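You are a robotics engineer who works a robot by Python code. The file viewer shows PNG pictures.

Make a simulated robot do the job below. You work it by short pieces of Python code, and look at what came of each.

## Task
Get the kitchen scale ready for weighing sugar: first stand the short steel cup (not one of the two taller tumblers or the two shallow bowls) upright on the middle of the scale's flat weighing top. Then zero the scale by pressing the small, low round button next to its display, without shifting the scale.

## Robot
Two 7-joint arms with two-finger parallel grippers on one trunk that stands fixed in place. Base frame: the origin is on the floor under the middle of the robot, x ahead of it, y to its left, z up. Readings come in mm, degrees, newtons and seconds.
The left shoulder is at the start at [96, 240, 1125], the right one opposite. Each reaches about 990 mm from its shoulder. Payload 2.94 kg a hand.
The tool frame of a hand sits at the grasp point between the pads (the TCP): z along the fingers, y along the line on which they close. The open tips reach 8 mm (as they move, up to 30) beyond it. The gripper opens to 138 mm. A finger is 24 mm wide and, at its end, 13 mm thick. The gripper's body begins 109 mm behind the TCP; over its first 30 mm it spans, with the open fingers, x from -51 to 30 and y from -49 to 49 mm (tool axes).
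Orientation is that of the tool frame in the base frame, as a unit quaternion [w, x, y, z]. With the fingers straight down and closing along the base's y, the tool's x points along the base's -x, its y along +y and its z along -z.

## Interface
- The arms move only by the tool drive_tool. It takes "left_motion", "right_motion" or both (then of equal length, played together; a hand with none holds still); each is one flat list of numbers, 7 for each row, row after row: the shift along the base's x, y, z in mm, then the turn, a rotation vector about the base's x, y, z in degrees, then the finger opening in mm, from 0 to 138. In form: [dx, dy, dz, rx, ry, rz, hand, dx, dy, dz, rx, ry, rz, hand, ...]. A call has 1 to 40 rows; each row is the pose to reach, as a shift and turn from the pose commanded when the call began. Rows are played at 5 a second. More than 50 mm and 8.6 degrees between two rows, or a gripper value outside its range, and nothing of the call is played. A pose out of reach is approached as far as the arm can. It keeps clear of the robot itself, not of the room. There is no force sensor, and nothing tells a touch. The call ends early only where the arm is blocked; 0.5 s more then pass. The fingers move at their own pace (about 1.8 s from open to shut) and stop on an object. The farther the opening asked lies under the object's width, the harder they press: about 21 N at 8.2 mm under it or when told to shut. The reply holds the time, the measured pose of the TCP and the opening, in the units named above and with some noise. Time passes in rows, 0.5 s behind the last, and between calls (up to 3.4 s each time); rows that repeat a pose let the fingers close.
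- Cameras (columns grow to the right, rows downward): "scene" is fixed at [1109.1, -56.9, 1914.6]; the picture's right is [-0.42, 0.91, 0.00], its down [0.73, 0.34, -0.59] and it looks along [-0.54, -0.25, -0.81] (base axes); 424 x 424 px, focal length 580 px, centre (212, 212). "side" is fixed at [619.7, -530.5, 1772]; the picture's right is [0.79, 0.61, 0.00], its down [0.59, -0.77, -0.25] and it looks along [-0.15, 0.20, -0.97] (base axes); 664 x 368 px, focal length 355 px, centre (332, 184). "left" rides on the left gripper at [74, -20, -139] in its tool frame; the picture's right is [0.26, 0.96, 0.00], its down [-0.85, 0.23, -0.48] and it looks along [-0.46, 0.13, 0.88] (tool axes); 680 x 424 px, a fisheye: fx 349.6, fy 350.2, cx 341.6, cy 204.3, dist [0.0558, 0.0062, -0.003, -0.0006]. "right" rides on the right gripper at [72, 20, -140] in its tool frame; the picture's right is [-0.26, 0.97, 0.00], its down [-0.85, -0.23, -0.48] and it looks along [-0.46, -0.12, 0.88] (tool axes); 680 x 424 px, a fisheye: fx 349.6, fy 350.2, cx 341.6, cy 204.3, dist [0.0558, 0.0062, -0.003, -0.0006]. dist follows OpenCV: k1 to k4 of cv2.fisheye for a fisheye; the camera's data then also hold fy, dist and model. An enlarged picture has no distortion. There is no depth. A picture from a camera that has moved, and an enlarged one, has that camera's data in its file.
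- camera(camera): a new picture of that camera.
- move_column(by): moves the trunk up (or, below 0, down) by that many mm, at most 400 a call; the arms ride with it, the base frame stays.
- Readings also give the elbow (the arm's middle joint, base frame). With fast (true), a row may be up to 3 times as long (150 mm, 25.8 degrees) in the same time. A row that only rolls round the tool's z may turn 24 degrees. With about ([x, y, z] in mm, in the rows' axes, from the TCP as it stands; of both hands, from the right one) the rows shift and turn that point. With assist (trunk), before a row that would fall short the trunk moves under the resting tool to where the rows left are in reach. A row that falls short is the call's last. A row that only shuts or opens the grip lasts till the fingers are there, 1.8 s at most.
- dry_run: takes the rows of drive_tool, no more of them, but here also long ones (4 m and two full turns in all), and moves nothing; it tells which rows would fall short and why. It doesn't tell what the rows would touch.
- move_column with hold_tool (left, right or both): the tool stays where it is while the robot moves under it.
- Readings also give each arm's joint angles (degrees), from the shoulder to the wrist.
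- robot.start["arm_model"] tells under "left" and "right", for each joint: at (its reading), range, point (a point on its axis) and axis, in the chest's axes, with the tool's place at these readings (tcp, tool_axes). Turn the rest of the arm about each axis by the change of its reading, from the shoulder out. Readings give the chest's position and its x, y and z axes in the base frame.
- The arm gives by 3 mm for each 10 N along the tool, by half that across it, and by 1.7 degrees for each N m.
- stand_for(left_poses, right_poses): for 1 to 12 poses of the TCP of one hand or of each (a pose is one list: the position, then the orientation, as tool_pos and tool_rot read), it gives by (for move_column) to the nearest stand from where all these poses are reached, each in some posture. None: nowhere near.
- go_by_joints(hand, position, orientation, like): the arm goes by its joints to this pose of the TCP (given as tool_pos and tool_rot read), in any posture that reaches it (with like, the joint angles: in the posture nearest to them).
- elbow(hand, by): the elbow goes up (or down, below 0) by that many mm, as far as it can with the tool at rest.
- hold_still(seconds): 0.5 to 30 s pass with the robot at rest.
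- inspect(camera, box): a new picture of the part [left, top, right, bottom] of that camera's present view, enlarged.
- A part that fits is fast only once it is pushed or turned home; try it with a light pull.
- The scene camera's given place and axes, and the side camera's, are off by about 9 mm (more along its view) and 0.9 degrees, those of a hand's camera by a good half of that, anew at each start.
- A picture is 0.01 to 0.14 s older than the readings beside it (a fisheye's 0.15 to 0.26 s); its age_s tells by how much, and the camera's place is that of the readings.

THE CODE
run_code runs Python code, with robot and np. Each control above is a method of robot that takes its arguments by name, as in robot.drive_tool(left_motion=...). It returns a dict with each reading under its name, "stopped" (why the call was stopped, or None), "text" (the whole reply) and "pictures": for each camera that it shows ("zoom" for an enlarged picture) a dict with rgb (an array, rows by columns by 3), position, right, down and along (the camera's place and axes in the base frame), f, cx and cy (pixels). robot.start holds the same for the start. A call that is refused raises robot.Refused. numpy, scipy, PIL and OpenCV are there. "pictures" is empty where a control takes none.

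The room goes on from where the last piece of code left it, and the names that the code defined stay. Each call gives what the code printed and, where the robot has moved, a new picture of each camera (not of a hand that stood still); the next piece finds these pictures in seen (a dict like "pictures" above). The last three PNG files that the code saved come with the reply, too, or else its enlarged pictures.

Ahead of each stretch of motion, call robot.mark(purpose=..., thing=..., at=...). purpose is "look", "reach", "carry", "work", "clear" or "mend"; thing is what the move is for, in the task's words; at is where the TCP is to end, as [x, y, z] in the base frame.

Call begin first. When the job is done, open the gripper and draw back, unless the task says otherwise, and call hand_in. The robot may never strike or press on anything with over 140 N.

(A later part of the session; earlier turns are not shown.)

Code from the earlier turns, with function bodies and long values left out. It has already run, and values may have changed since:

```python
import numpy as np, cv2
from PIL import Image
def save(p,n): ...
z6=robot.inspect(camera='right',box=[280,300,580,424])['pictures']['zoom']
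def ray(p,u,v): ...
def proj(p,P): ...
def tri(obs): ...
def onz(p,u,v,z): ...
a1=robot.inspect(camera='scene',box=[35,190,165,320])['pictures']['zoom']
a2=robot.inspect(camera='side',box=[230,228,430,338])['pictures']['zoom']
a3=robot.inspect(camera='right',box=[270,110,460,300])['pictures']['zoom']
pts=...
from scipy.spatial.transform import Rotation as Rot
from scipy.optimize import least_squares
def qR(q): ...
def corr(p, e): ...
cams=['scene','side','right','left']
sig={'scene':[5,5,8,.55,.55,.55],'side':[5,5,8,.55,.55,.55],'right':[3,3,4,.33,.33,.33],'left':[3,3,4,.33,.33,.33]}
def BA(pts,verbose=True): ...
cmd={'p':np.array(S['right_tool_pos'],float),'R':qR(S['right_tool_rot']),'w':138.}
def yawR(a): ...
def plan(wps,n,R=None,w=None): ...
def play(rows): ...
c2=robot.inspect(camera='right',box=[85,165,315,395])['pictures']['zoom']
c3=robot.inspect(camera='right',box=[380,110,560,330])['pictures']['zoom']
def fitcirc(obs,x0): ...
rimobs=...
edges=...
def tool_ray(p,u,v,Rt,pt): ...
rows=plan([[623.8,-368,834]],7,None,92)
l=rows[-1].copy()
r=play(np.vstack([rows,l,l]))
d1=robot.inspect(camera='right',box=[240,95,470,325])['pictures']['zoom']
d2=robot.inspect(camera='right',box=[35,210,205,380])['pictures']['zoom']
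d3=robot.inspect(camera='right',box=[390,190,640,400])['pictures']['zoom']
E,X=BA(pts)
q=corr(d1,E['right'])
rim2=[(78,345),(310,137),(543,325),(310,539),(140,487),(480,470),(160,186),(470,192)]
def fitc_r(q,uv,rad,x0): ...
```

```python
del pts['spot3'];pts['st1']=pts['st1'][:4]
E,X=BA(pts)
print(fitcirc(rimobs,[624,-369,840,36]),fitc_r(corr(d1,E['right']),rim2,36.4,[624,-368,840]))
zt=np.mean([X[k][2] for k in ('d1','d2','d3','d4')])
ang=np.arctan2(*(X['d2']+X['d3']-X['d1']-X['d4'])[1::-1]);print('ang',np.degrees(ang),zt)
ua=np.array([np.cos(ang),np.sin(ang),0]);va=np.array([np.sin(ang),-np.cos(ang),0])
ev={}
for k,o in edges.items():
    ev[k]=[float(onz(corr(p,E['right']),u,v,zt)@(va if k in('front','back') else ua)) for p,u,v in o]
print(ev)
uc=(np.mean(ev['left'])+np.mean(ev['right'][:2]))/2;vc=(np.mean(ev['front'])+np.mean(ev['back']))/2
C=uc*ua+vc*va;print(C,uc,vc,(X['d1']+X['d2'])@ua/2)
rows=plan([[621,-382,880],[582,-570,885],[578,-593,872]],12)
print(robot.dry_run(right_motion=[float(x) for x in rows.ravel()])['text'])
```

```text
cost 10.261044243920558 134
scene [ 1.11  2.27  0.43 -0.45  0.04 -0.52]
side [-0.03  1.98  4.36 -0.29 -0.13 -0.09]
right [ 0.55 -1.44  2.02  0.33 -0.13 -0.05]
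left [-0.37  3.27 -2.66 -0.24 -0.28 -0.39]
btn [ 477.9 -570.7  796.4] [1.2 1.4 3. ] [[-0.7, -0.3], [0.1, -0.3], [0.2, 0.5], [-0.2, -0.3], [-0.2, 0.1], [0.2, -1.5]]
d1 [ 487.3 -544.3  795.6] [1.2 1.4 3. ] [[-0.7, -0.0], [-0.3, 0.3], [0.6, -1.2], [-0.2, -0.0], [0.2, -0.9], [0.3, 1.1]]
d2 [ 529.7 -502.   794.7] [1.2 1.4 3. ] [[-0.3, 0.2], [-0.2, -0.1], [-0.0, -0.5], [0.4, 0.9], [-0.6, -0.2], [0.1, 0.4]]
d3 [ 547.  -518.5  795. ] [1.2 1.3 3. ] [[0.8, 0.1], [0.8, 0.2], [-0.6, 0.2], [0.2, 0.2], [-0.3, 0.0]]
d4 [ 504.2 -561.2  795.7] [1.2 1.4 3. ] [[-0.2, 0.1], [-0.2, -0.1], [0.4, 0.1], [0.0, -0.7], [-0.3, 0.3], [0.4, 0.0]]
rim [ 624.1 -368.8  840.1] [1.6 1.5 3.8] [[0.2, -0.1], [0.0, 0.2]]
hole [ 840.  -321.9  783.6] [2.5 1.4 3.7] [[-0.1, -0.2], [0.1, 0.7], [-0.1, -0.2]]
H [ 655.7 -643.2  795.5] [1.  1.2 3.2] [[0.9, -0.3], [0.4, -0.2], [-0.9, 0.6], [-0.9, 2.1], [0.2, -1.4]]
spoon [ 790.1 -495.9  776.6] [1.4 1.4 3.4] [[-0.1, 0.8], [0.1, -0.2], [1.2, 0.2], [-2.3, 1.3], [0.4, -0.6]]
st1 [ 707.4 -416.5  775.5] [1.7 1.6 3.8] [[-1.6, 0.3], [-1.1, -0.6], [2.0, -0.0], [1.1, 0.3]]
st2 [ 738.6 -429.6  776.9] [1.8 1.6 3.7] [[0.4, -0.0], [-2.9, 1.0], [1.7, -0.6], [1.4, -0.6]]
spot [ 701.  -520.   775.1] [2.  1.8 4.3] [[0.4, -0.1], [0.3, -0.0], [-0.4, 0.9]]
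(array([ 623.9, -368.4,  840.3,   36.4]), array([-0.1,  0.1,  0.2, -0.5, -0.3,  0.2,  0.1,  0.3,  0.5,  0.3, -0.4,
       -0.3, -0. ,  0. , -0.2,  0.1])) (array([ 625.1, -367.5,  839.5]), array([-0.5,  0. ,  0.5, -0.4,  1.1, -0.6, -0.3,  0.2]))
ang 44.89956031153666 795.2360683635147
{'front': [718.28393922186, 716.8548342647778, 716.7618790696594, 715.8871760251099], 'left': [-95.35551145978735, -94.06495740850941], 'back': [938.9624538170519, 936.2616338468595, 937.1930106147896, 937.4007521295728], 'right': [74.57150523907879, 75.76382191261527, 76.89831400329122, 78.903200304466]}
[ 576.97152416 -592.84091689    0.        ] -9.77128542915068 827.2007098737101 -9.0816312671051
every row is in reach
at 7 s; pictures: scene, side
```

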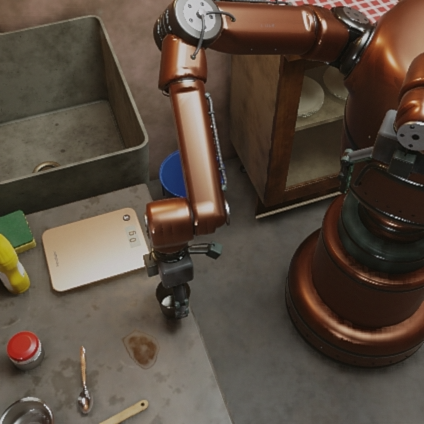

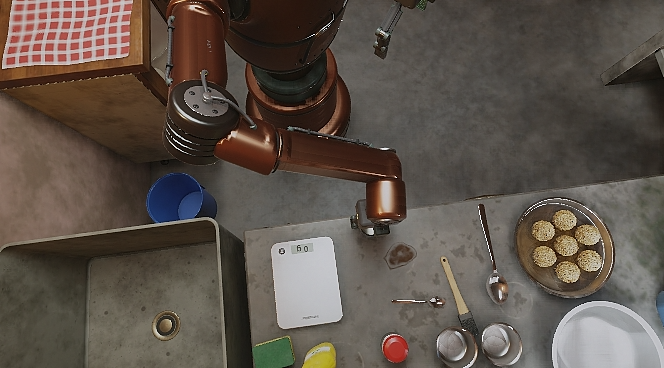

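```python
robot.mark(purpose='carry',thing='short steel cup to the middle of the scale',at=[578,-594,853])
rows=plan([[623.5,-370,858],[618,-398,886],[583,-568,888],[578,-593,868],[578,-594,853]],20)
print((rows[:,:3]+cmd['p']).round(1))
r=play(rows)
e1=robot.inspect(camera='right',box=[200,0,500,300])['pictures']['zoom'];e1['cam']='right'
```

```text
[[ 623.8 -368.   835.9]
 [ 623.8 -368.2  841.6]
 [ 623.7 -368.9  850.3]
 [ 623.4 -370.7  860.7]
 [ 621.8 -378.9  874. ]
 [ 618.9 -393.6  885. ]
 [ 615.7 -409.4  886.4]
 [ 611.9 -428.3  886.8]
 [ 607.4 -449.8  887.2]
 [ 602.6 -473.1  887.5]
 [ 597.7 -496.7  887.7]
 [ 593.  -519.5  887.9]
 [ 588.7 -540.3  888. ]
 [ 585.  -558.2  888. ]
 [ 581.9 -573.2  887. ]
 [ 579.1 -586.9  878.1]
 [ 578.  -592.9  868.4]
 [ 578.  -593.7  860.6]
 [ 578.  -594.   855. ]
 [ 578.  -594.   853. ]]
stopped None cmd [ 578. -594.  853.] meas [577.7, -593.3, 855.9] [0.002, 0.38, 0.925, -0.001] 69.8 [-59.6, 134.8, 42.8, 81.4, 123.9, -62.6, 50.4] [254.3, -528.7, 1254.0]
at 12 s; pictures: scene, right, side, 029_zoom.png
```

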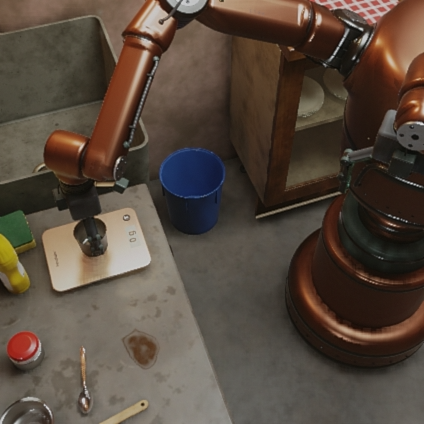

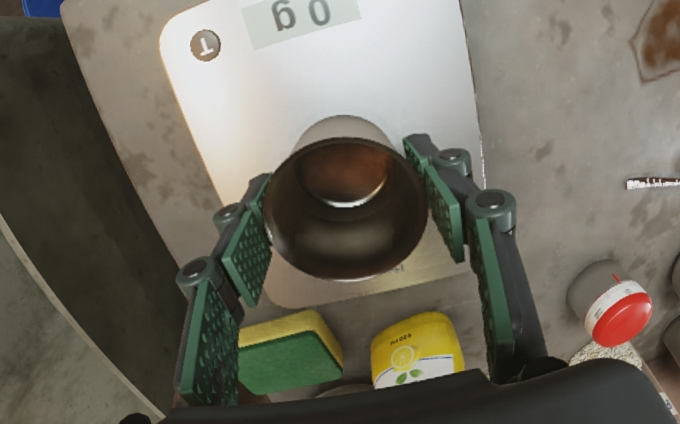

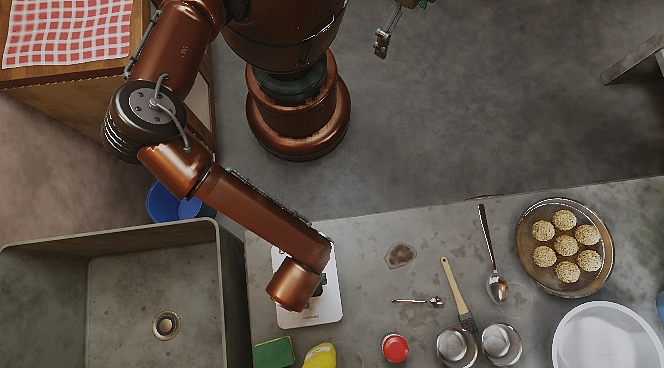

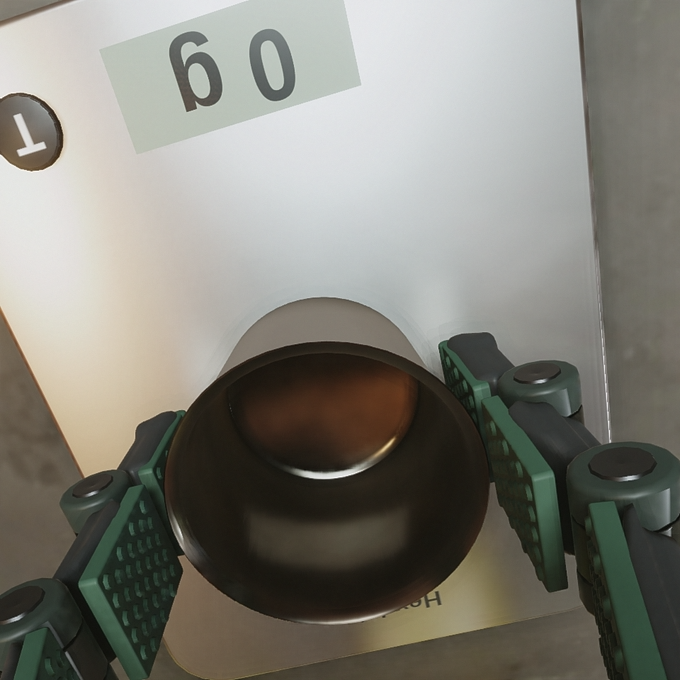

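```python
for i in range(3):
    t=robot.camera(camera='right');print(t['text'][:400]);print(t['pictures']['right']['position'])
e2=robot.inspect(camera='right',box=[150,0,370,110])['pictures']['zoom'];e2['cam']='right'
e3=robot.inspect(camera='scene',box=[40,190,160,310])['pictures']['zoom'];e3['cam']='scene'
print(d1['position'],e1['position'],e2['position'])
```

```text
taken
[ 539.5 -525.7  993. ]
taken
[ 539.5 -525.7  993. ]
taken
[ 539.5 -525.7  993. ]
[ 584.8 -301.7  972.7] [ 539.5 -525.7  993. ] [ 539.5 -525.7  993. ]
at 12 s; pictures: 034_zoom.png, 035_zoom.png
```

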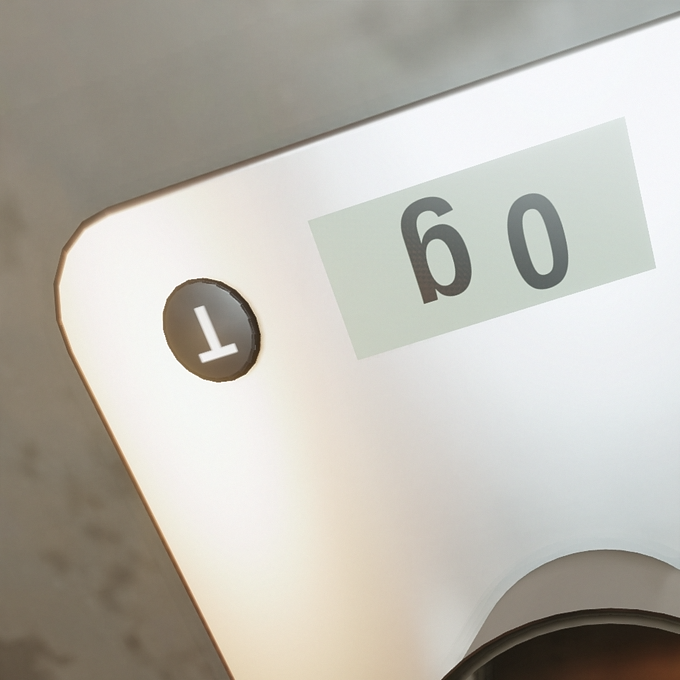

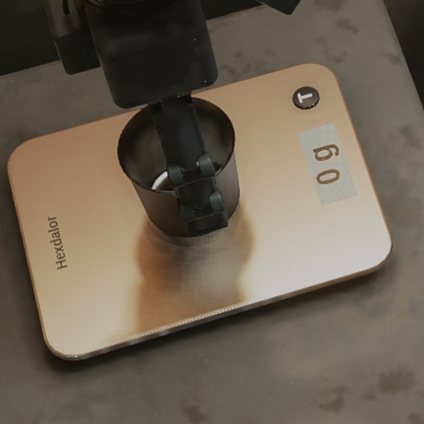

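```python
pts['btn'].append((e2,209,330,2.5));pts['d1'].append((e2,308,221));pts['d2'].append((e2,625,117));pts['d3'].append((e2,656,267));pts['d4'].append((e2,358,360))
pts['H'].append((e1,434,601,2))
E,X=BA(pts)
print(t.keys())
f1=robot.inspect(camera='right',box=[240,95,470,325])['pictures']['zoom'];f1['cam']='right'
print(fitc_r(corr(f1,E['right']),rim2,36.4,[578,-594,860]),fitc_r(corr(d1,E['right']),rim2,36.4,[624,-368,840]))
Image.fromarray(np.hstack([d1['rgb'],f1['rgb']])).save('cmp.png')
```

```text
cost 18.535194812464283 146
scene [ 0.18  2.43  4.13 -0.58  0.04 -0.17]
side [ 1.12  2.54  9.79 -0.41  0.    0.19]
right [ 2.51  2.24  3.6   0.46 -0.15  0.33]
left [-1.13  4.77 -1.2  -0.5  -0.36 -0.37]
btn [ 481.1 -569.2  797.8] [0.8 1.  3. ] [[-0.5, -0.2], [0.1, -0.4], [0.5, 0.3], [0.1, -0.5], [-0.4, -0.6], [-1.8, -1.1], [1.6, 1.8]]
d1 [ 490.7 -542.9  797. ] [0.8 1.  2.9] [[-0.7, 0.1], [-0.0, 0.2], [0.8, -1.2], [0.0, 0.3], [0.6, -1.7], [-0.6, 1.1], [0.1, 0.5]]
d2 [ 533.3 -500.8  796.8] [0.7 1.  2.9] [[-0.2, 0.2], [0.5, -0.4], [1.0, 0.0], [-0.0, 1.6], [0.2, -1.1], [0.1, 0.6], [-1.0, 0.3]]
d3 [ 550.1 -517.6  796.7] [0.7 1.  2.9] [[0.9, 0.0], [1.1, 0.0], [-0.5, -0.1], [-0.1, 0.1], [-0.2, -0.0], [0.1, 0.1]]
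d4 [ 507.5 -559.9  797. ] [0.8 1.  3. ] [[-0.2, 0.4], [-0.0, 0.0], [0.4, 0.1], [0.3, -0.7], [0.1, -0.3], [0.0, 0.4], [-0.1, 0.1]]
rim [ 627.1 -369.2  840.6] [1.2 1.3 3.8] [[-0.1, 0.0], [-0.0, -0.2]]
hole [ 840.9 -324.9  786.5] [2.  1.1 3.4] [[-0.8, -0.2], [-1.0, -0.0], [0.5, -0.1]]
H [ 657.3 -642.6  797.2] [0.8 1.1 3.1] [[0.9, -0.5], [0.2, 0.4], [-1.3, 0.7], [-2.0, 0.1], [0.2, -0.6], [1.3, -1.7]]
spoon [ 791.6 -497.   778.5] [1.1 1.4 3.4] [[-0.1, 0.3], [-0.1, 0.1], [0.7, -0.2], [-2.0, 0.6], [1.6, -0.3]]
st1 [ 709.6 -417.8  777.7] [1.4 1.5 3.7] [[-2.0, 0.5], [-1.7, -1.1], [2.8, 0.3], [1.5, 0.5]]
st2 [ 740.5 -431.   779. ] [1.5 1.5 3.6] [[-0.1, 0.2], [-3.6, 0.3], [2.5, -0.3], [2.0, -0.4]]
spot [ 703.2 -520.   777.1] [1.9 1.7 4.2] [[0.3, -0.2], [0.4, -0.2], [-0.1, 1.1]]
dict_keys(['stopped', 'text', 'taken', 'pictures'])
(array([ 583. , -594.2,  860.1]), array([-0.5,  0. ,  0.5, -0.4,  1.1, -0.5, -0.3,  0.2])) (array([ 628.6, -369.8,  839.6]), array([-0.5, -0. ,  0.5, -0.4,  1. , -0.5, -0.3,  0.2]))
at 12 s; pictures: cmp.png
```

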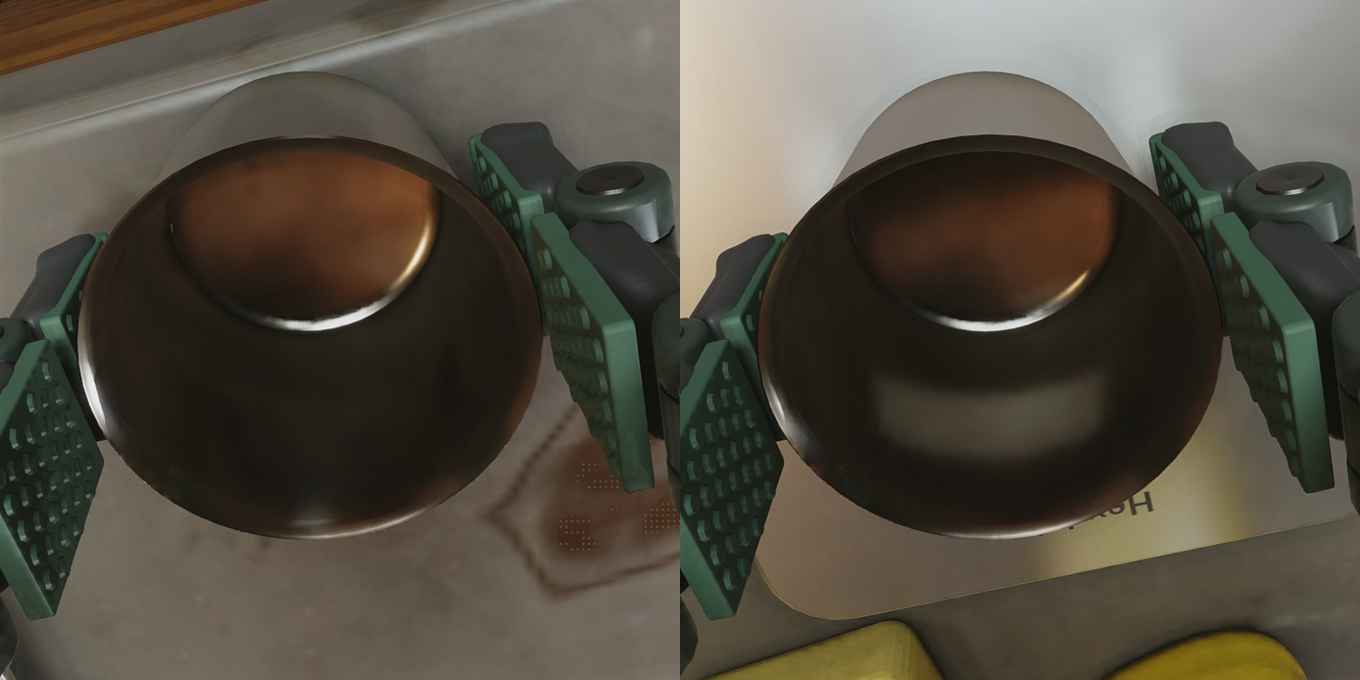

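```python
Rp=Rot.from_rotvec(np.radians(15)*np.array([np.sqrt(.5),np.sqrt(.5),0]))*yawR(-45)
if Rp.apply([1,0,0])[2]>0: Rp=Rot.from_rotvec(-np.radians(15)*np.array([np.sqrt(.5),np.sqrt(.5),0]))*yawR(-45)
print(Rp.as_matrix().round(2))
B=np.array([478.5,-570.2,797.5])
tipT=np.array([11,0,30.])
H=B+[0,0,22]-Rp.apply(tipT);print(H)
sv=dict(cmd)
cmd['p']=cmd['p']+[0,0,54]
rows=plan([[530,-580,908],[H[0]+8,H[1]-2,885],H],10,Rp,0)
cmd.update(sv)
rows[:,2]+=54
print(robot.dry_run(right_motion=[0,0,54,0,0,0,100]+[float(x) for x in rows.ravel()])['text'])
robot.mark(purpose='clear',thing='short steel cup',at=[578,-594,907])
r=play([[0,0,0,0,0,0,85],[0,0,0,0,0,0,100],[0,0,2,0,0,0,100],[0,0,12,0,0,0,100],[0,0,28,0,0,0,100],[0,0,44,0,0,0,100],[0,0,54,0,0,0,100]])
robot.mark(purpose='reach',thing='round zero button of the scale',at=[float(x) for x in H.round()])
rows=plan([[530,-580,908],[H[0]+8,H[1]-2,885],H],10,Rp,0)
r=play(rows)
```

```text
[[-0.68  0.71  0.18]
 [ 0.68  0.71 -0.18]
 [-0.26  0.   -0.97]]
[ 480.52275866 -572.22275866  851.32478428]
every row is in reach
stopped None cmd [ 578. -594.  907.] meas [578.9, -591.6, 908.3] [0.001, 0.38, 0.925, 0.0] 99.9 [-53.3, 133.0, 43.0, 80.7, 123.7, -69.5, 50.3] [239.7, -530.7, 1269.8]
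stopped None cmd [ 480.5 -572.2  851.3] meas [481.0, -570.9, 851.6] [0.119, 0.379, 0.916, -0.051] 0.1 [-39.0, 106.4, 32.5, 121.7, 80.9, -66.0, 81.3] [101.1, -610.6, 1206.1]
at 17 s; pictures: scene, right, side
```

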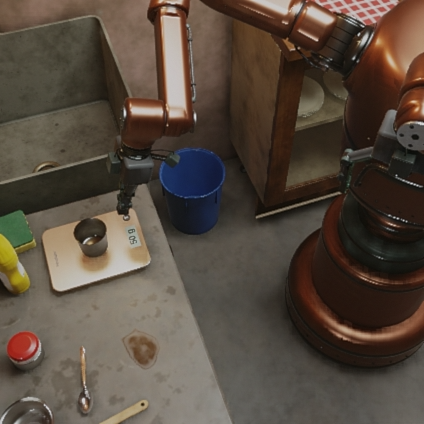

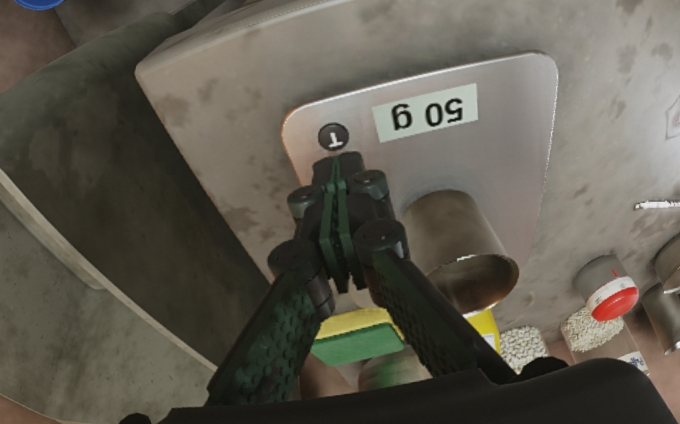

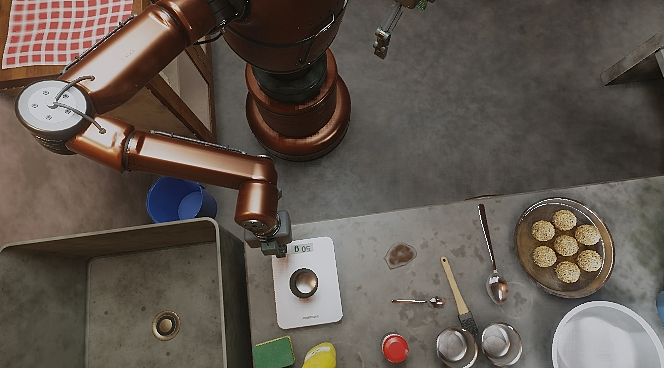

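```python
rh=r
g1=robot.inspect(camera='right',box=[275,90,405,220])['pictures']['zoom'];g1['cam']='right'
g2=robot.inspect(camera='scene',box=[90,175,160,245])['pictures']['zoom'];g2['cam']='scene'
g3=robot.inspect(camera='right',box=[270,30,590,350])['pictures']['zoom'];g3['cam']='right'
print(g1['position'])
```

```text
[ 420.3 -481.9  968.1]
at 17 s; pictures: 041_zoom.png, 042_zoom.png, 043_zoom.png
```

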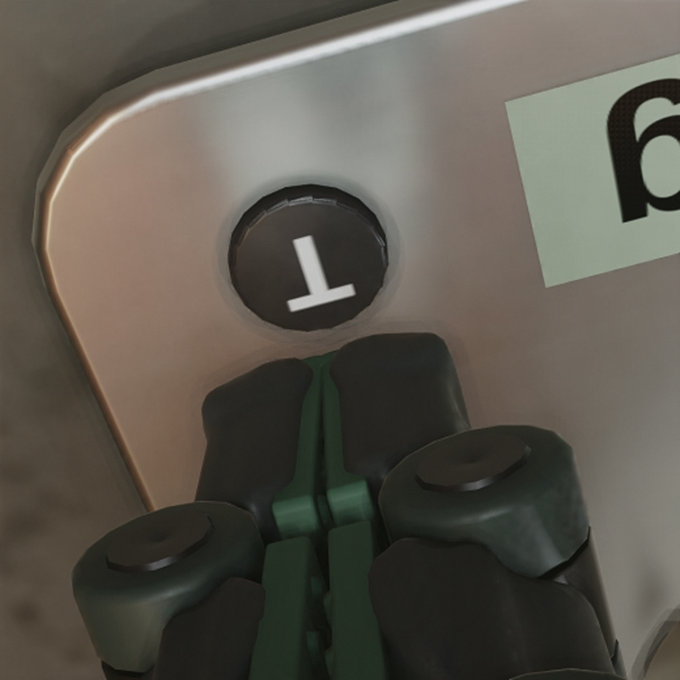

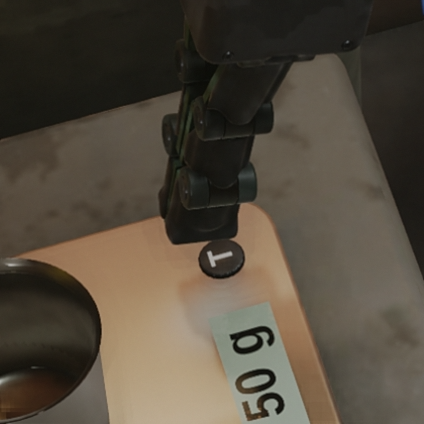

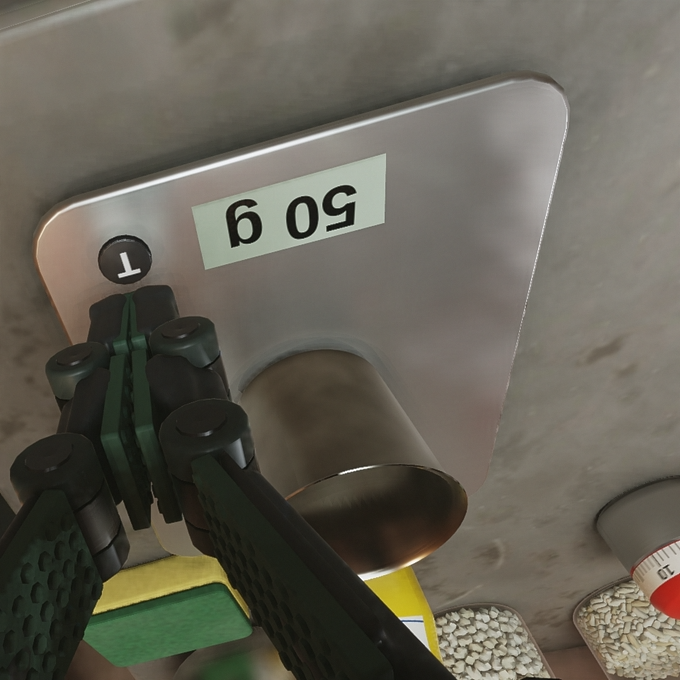

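```python
pts['btn']+= [(g1,309,265,3),(g2,221.5,257.5,1.5)]
pts['d1']+=[(g1,504,102,2),(g3,192,207),(g2,269,302)];pts['d4']+=[(g1,546,288,2),(g3,205,269),(g2,212,317)];pts['d2']+=[(g3,386,153)];pts['d3']+=[(g3,385,223)]
pts['tip']=[(g1,440,337,4),(g2,236,234,2)]
def BA2(pts):
    names=list(pts)
    key=lambda p:tuple(np.round(p['position']/5).astype(int)) if p['cam']=='right' else None
    poses=[]
    def pid(p):
        if p['cam']!='right':return None
        for i,q in enumerate(poses):
            if np.linalg.norm(q-p['position'])<1:return i
        poses.append(p['position']);return len(poses)-1
    for k in names:
        for o in pts[k]:pid(o[0])
    n=24+6*len(poses)
    X0=np.array([tri([o[:3] for o in pts[k]])[0] for k in names])
    def cc(x,p):
        e=x[6*cams.index(p['cam']):][:6].copy();i=pid(p)
        if i is not None:e=e+x[24+6*i:30+6*i]
        return corr(p,e)
    def res(x):
        r=[]
        for k,P in zip(names,x[n:].reshape(-1,3)):
            for o in pts[k]:
                p,u,v=o[:3];s=(o[3] if len(o)>3 else 1.5)*.6
                r+=list((proj(cc(x,p),P)[0]-[u,v])/s)
        for i,c in enumerate(cams):r+=list(x[6*i:6*i+6]/sig[c])
        r+=list(x[24:n]/np.tile([.7,.7,.7,.15,.15,.15],len(poses)))
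        return np.array(r)
    s=least_squares(res,np.r_[np.zeros(n),X0.ravel()])
    print(s.cost,s.x[:n].reshape(-1,6).round(2))
    return (lambda p:cc(s.x,p)),dict(zip(names,s.x[n:].reshape(-1,3)))
cc,X=BA2(pts)
for k in X:print(k,X[k].round(1))
Rt=qR(rh['right_tool_rot']);pt=np.array(rh['right_tool_pos'])
print('tip in tool',Rt.inv().apply(X['tip']-pt))
o,d=ray(cc(g1),320,355);mid=o+d*(X['tip'][2]-o[2])/d[2];print('mid',mid,Rt.inv().apply(mid-pt),'btn-mid',X['btn']-mid,(X['btn']-mid)@ua,(X['btn']-mid)@va)
for uv in [(229,265),(388,262),(309,198),(309,331),(309,184)]:print(onz(cc(g1),*uv,X['btn'][2]).round(1))
```

```text
38.7908813868468 [[ 2.97  2.5   6.02 -0.45 -0.12 -0.44]
 [ 0.69  2.34  6.82 -0.33 -0.08  0.02]
 [ 0.65  1.52  1.28  0.34  0.    0.14]
 [-0.67  4.54 -2.84 -0.45 -0.42 -0.38]
 [ 0.14 -0.16 -0.19  0.04 -0.04  0.06]
 [-0.28 -0.1   0.44  0.02 -0.05  0.05]
 [ 0.17 -0.04 -0.67  0.01  0.01 -0.02]
 [ 0.03  0.35  0.99 -0.06  0.05 -0.1 ]
 [-0.02  0.03 -0.53  0.05  0.02  0.03]]
btn [ 479.9 -569.8  799.6]
d1 [ 489.2 -543.7  798.4]
d2 [ 531.6 -501.4  798.1]
d3 [ 548.5 -518.1  798.3]
d4 [ 506.  -560.4  798.6]
rim [ 625.5 -369.4  843.2]
hole [ 840.1 -323.3  788.2]
H [ 656.4 -642.8  798.7]
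spoon [ 790.2 -496.3  780.5]
st1 [ 708.2 -417.2  779.4]
st2 [ 739.1 -430.3  780.9]
spot [ 701.9 -519.9  779. ]
tip [ 485.  -556.1  829. ]
tip in tool [13.20348398 13.34539235 19.85422607]
mid [ 475.77497629 -563.00385233  828.97787854] [14.77415381  1.96521003 19.47492564] btn-mid [  4.10442687  -6.8327622  -29.40741038] -1.915664142032218 7.737130611141362
[ 472.3 -574.1  799.6]
[ 487.8 -565.5  799.6]
[ 476.1 -562.7  799.6]
[ 484.4 -577.6  799.6]
[ 475.3 -561.2  799.6]
at 17 s; pictures: none, as the robot has not moved
```

```python
T=cmd['p']+6*va-1*ua+[0,0,-23]
robot.mark(purpose='reach',thing='round zero button of the scale',at=[float(x) for x in T.round()])
r=play(plan([T],4));rn=r
h1=robot.inspect(camera='right',box=[275,90,405,220])['pictures']['zoom'];h1['cam']='right'
h2=robot.inspect(camera='scene',box=[90,175,160,245])['pictures']['zoom'];h2['cam']='scene'
print(h1['position'])
```

```text
stopped None cmd [ 484.  -577.2  828.3] meas [486.4, -576.6, 830.4] [0.119, 0.379, 0.916, -0.052] 0.1 [-40.8, 109.5, 28.9, 120.1, 80.0, -60.1, 82.5] [111.8, -601.2, 1215.8]
[ 422.9 -486.8  943.9]
at 18 s; pictures: scene, right, side, 045_zoom.png, 046_zoom.png
```

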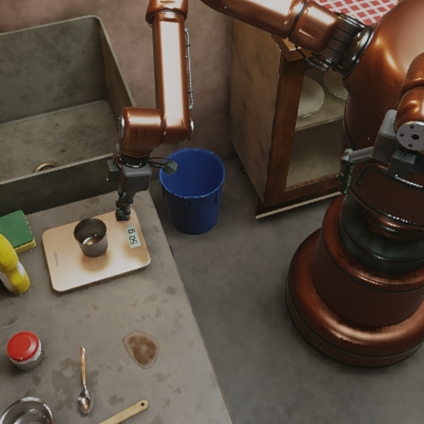

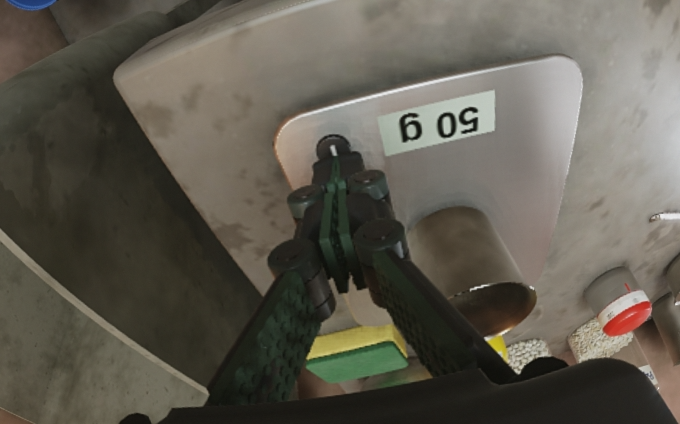

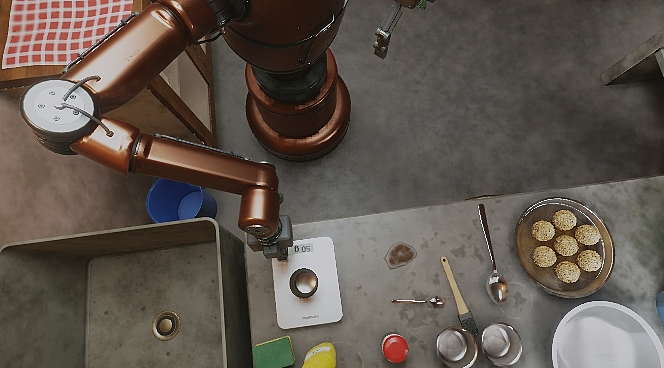

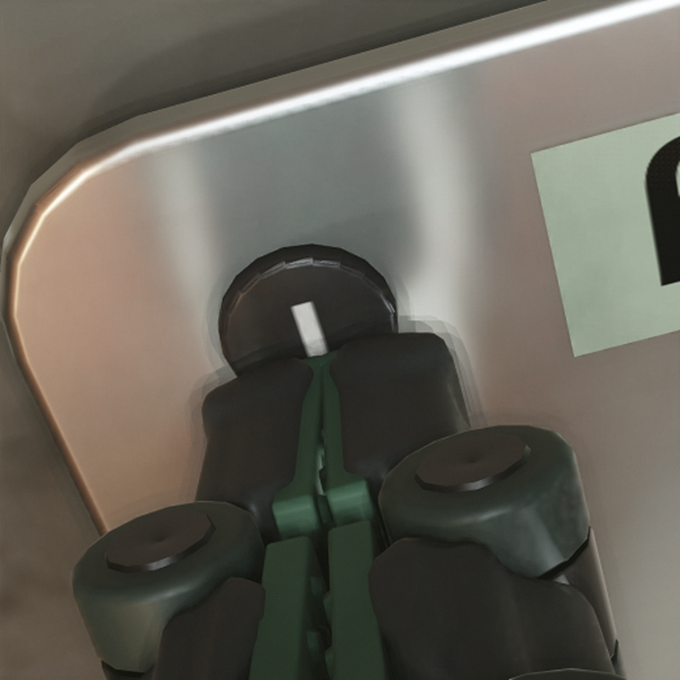

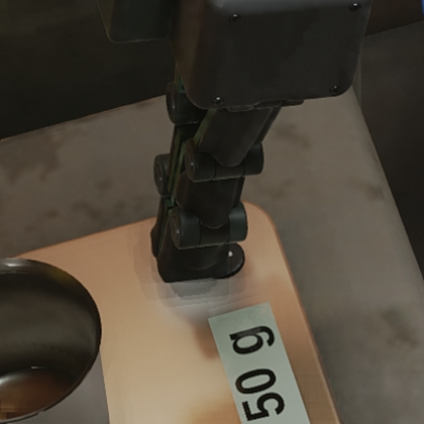

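```python
pts['d1']+=[(h1,530,153,2),(h2,269,302)];pts['d4']+=[(h1,575,356,2),(h2,209,317)]
pts['btn']+=[(h1,309,337,5)]
pts['tip2']=[(h1,440,337,4),(h2,228,273,2)]
cc,X=BA2(pts)
for k in ('btn','d1','tip','tip2'):print(k,X[k].round(1))
o,d=ray(cc(h1),320,355);mid=o+d*(X['tip2'][2]-o[2])/d[2];print('btn-mid',X['btn']-mid,(X['btn']-mid)@ua,(X['btn']-mid)@va)
```

```text
43.49398960758935 [[ 2.65  2.84  5.26 -0.46 -0.09 -0.46]
 [ 0.72  2.26  6.98 -0.34 -0.08  0.03]
 [ 1.03  1.11  1.93  0.35 -0.02  0.17]
 [-0.27  4.45 -2.49 -0.43 -0.39 -0.36]
 [ 0.03 -0.2  -0.25  0.04 -0.05  0.05]
 [-0.29 -0.14  0.46  0.03 -0.05  0.04]
 [ 0.15 -0.14 -0.57  0.03  0.   -0.02]
 [-0.2   0.3   1.13 -0.06  0.03 -0.12]
 [-0.33 -0.18 -0.58  0.09 -0.01 -0.01]
 [ 0.7   0.43 -0.14 -0.06  0.07  0.1 ]]
btn [ 479.8 -569.8  798.6]
d1 [ 489.1 -543.6  797.2]
tip [ 484.9 -556.   827.9]
tip2 [ 488.9 -560.7  805.1]
btn-mid [ 0.09170314 -2.00158228 -6.50596133] -1.3478916636556688 1.4825414488832698
at 18 s; pictures: none, as the robot has not moved
```

```python
robot.mark(purpose='work',thing='round zero button of the scale',at=[float(x) for x in (cmd['p']+[0,0,-9.5]).round()])
zs=[-3,-6,-8.2,-9.5,-9.5,-9.5,-6,2,12,20]
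r=play([[0,0,z,0,0,0,0] for z in zs])
i1=robot.inspect(camera='right',box=[270,30,590,350])['pictures']['zoom'];i1['cam']='right'
```

```text
stopped None cmd [ 484.  -577.2  848.3] meas [484.4, -574.9, 850.2] [0.119, 0.379, 0.916, -0.051] 0.1 [-39.4, 107.2, 31.6, 120.7, 81.1, -64.5, 80.9] [102.6, -607.4, 1208.5]
at 21 s; pictures: scene, right, side, 049_zoom.png
```

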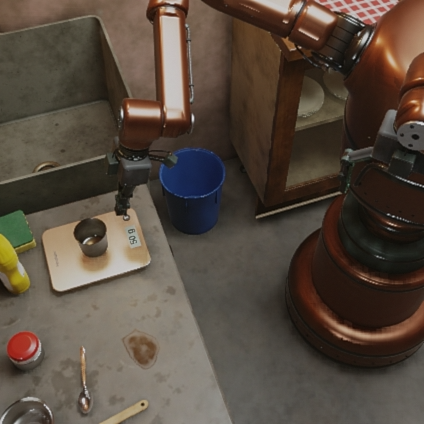

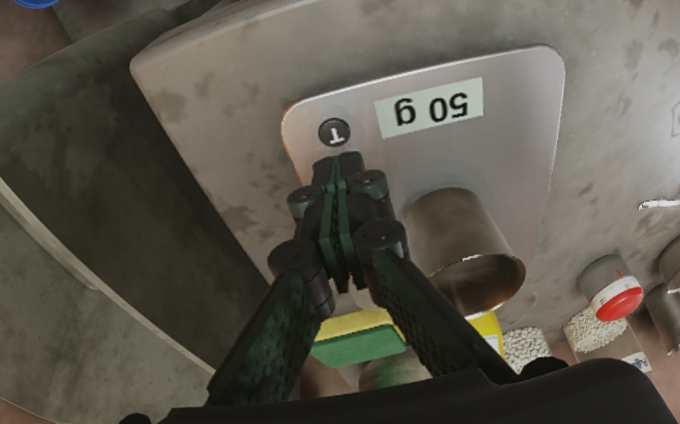

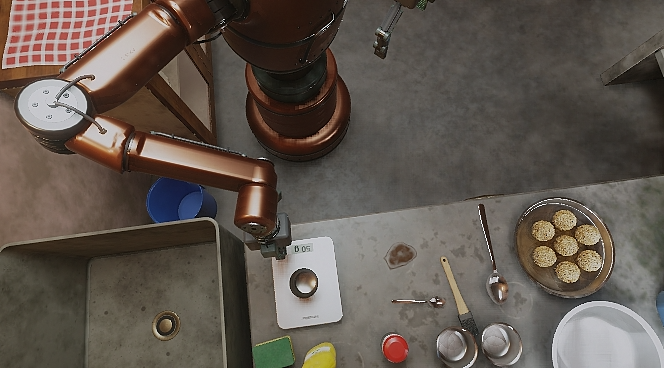

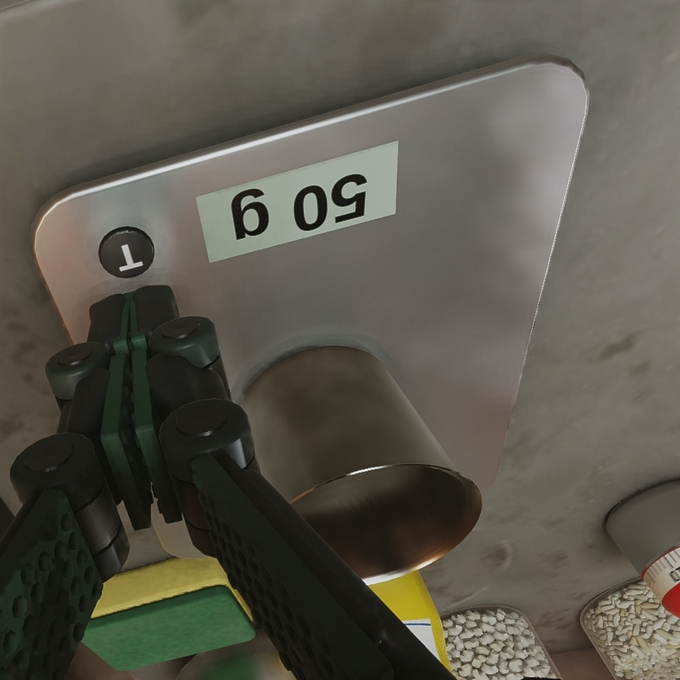

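```python
t=robot.inspect(camera='right',box=[275,60,495,220]);print(t['text'],t['pictures']['zoom']['position'])
r=robot.hold_still(seconds=1.0);print(r['text'])
t=robot.inspect(camera='right',box=[275,60,495,220]);print(t['text'],t['pictures']['zoom']['position'])
```

```text
2.82 times; it has an f, cx and cy of its own [ 421.9 -485.7  965.1]
clock: 21.6
left_tool_pos: [430.4, -42.6, 1107.0]
left_tool_rot: [-0.001, 0.0, 1.0, 0.001]
left_width: 137.8
left_joint angles: [107.7, 32.5, -51.4, 92.5, -74.8, 113.0, -91.4]
left_elbow: [458.1, 275.0, 1224.3]
right_tool_pos: [484.6, -575.4, 850.6]
right_tool_rot: [0.119, 0.379, 0.916, -0.051]
right_width: 0.1
right_joint angles: [-39.4, 107.3, 31.6, 120.6, 81.2, -64.5, 80.8]
right_elbow: [102.6, -607.4, 1208.5]
trunk travel left (down, up): [-275.0, 459.0]
chest position: [52.5, -1.5, 1104.9]
chest axes: [[0.9898, 0.0001, -0.1423], [0.0, 1.0, 0.0005], [0.1423, -0.0005, 0.9898]]
2.82 times; it has an f, cx and cy of its own [ 422.2 -486.1  965.5]
at 22 s; pictures: scene, side, 051_zoom.png, 053_zoom.png
```

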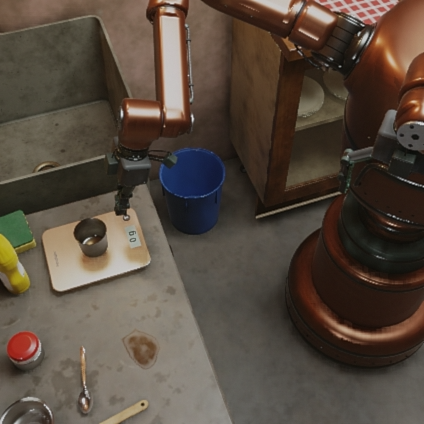

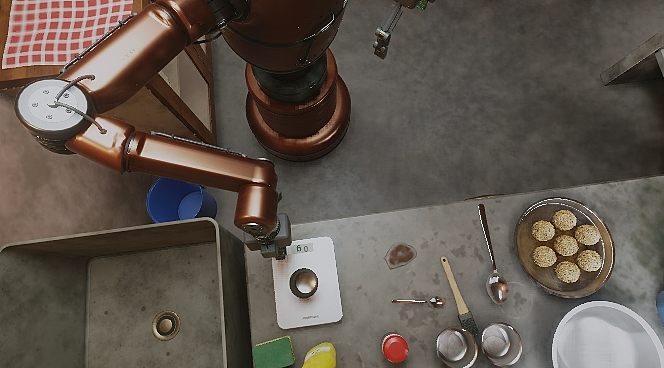

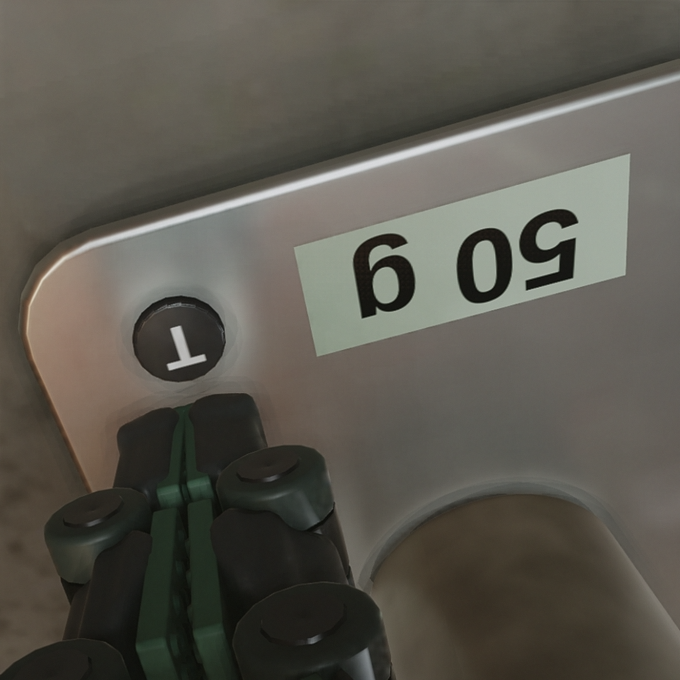

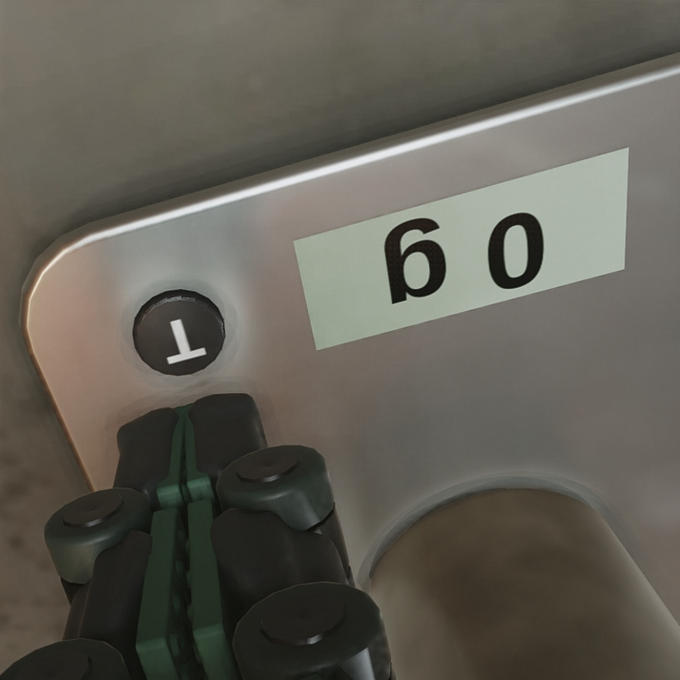

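```python
T=cmd['p']-50*va+[0,0,150]
robot.mark(purpose='clear',thing='kitchen scale',at=[float(x) for x in T.round()])
r=play(plan([T],10,yawR(-45),138))
j1=robot.inspect(camera='side',box=[230,228,430,338])['pictures']['zoom']
j2=robot.inspect(camera='scene',box=[35,190,165,320])['pictures']['zoom']
Image.fromarray(np.vstack([a2['rgb'],j1['rgb']])).save('cmp_side.png')
Image.fromarray(np.hstack([a1['rgb'],j2['rgb']])).save('cmp_scene.png')
```

```text
stopped None cmd [ 448.8 -541.8  998.3] meas [448.5, -539.9, 1000.5] [0.002, 0.382, 0.924, 0.0] 137.7 [-25.2, 104.7, 47.0, 112.7, 109.0, -96.2, 71.5] [99.3, -605.2, 1208.5]
at 24 s; pictures: scene, right, side, cmp_side.png, cmp_scene.png
```

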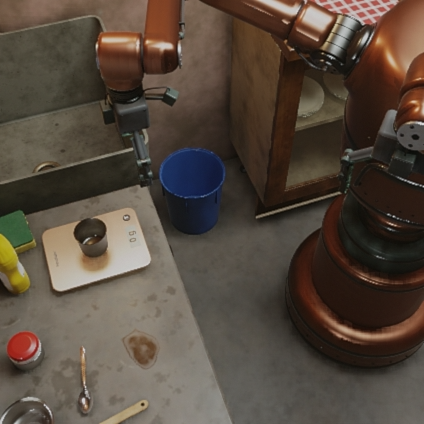

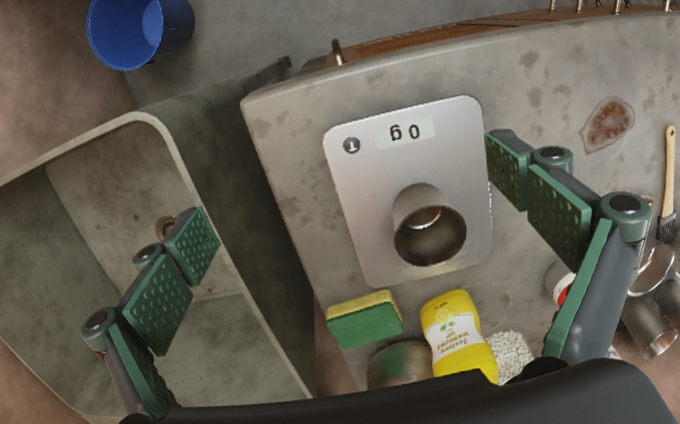

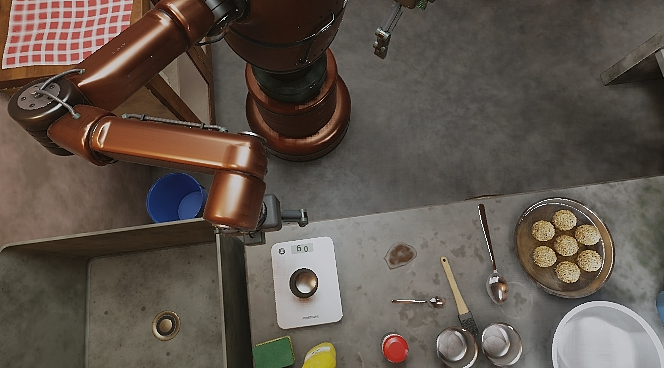

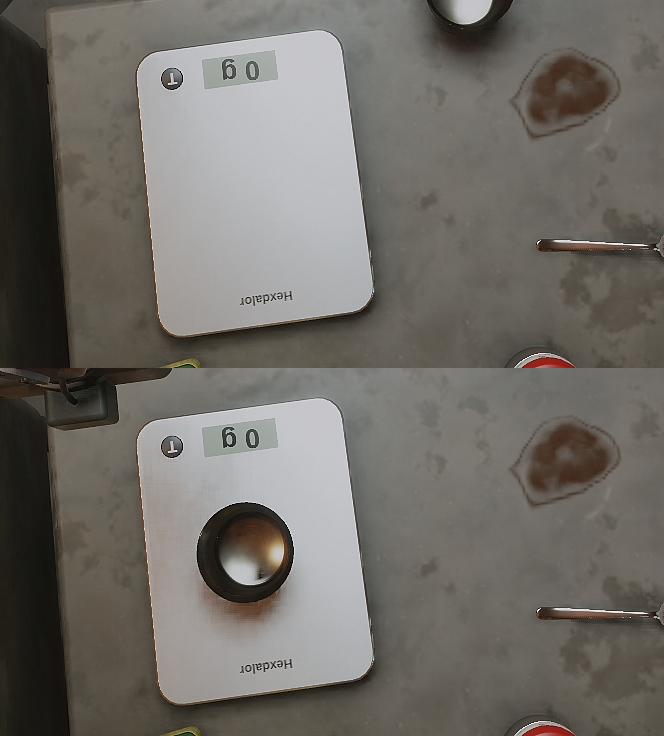

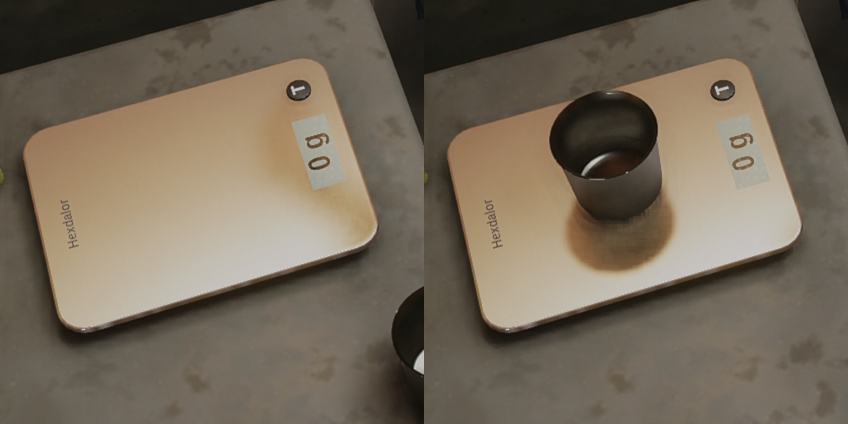

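Request:
hand_in()

```text
Handed in.
```

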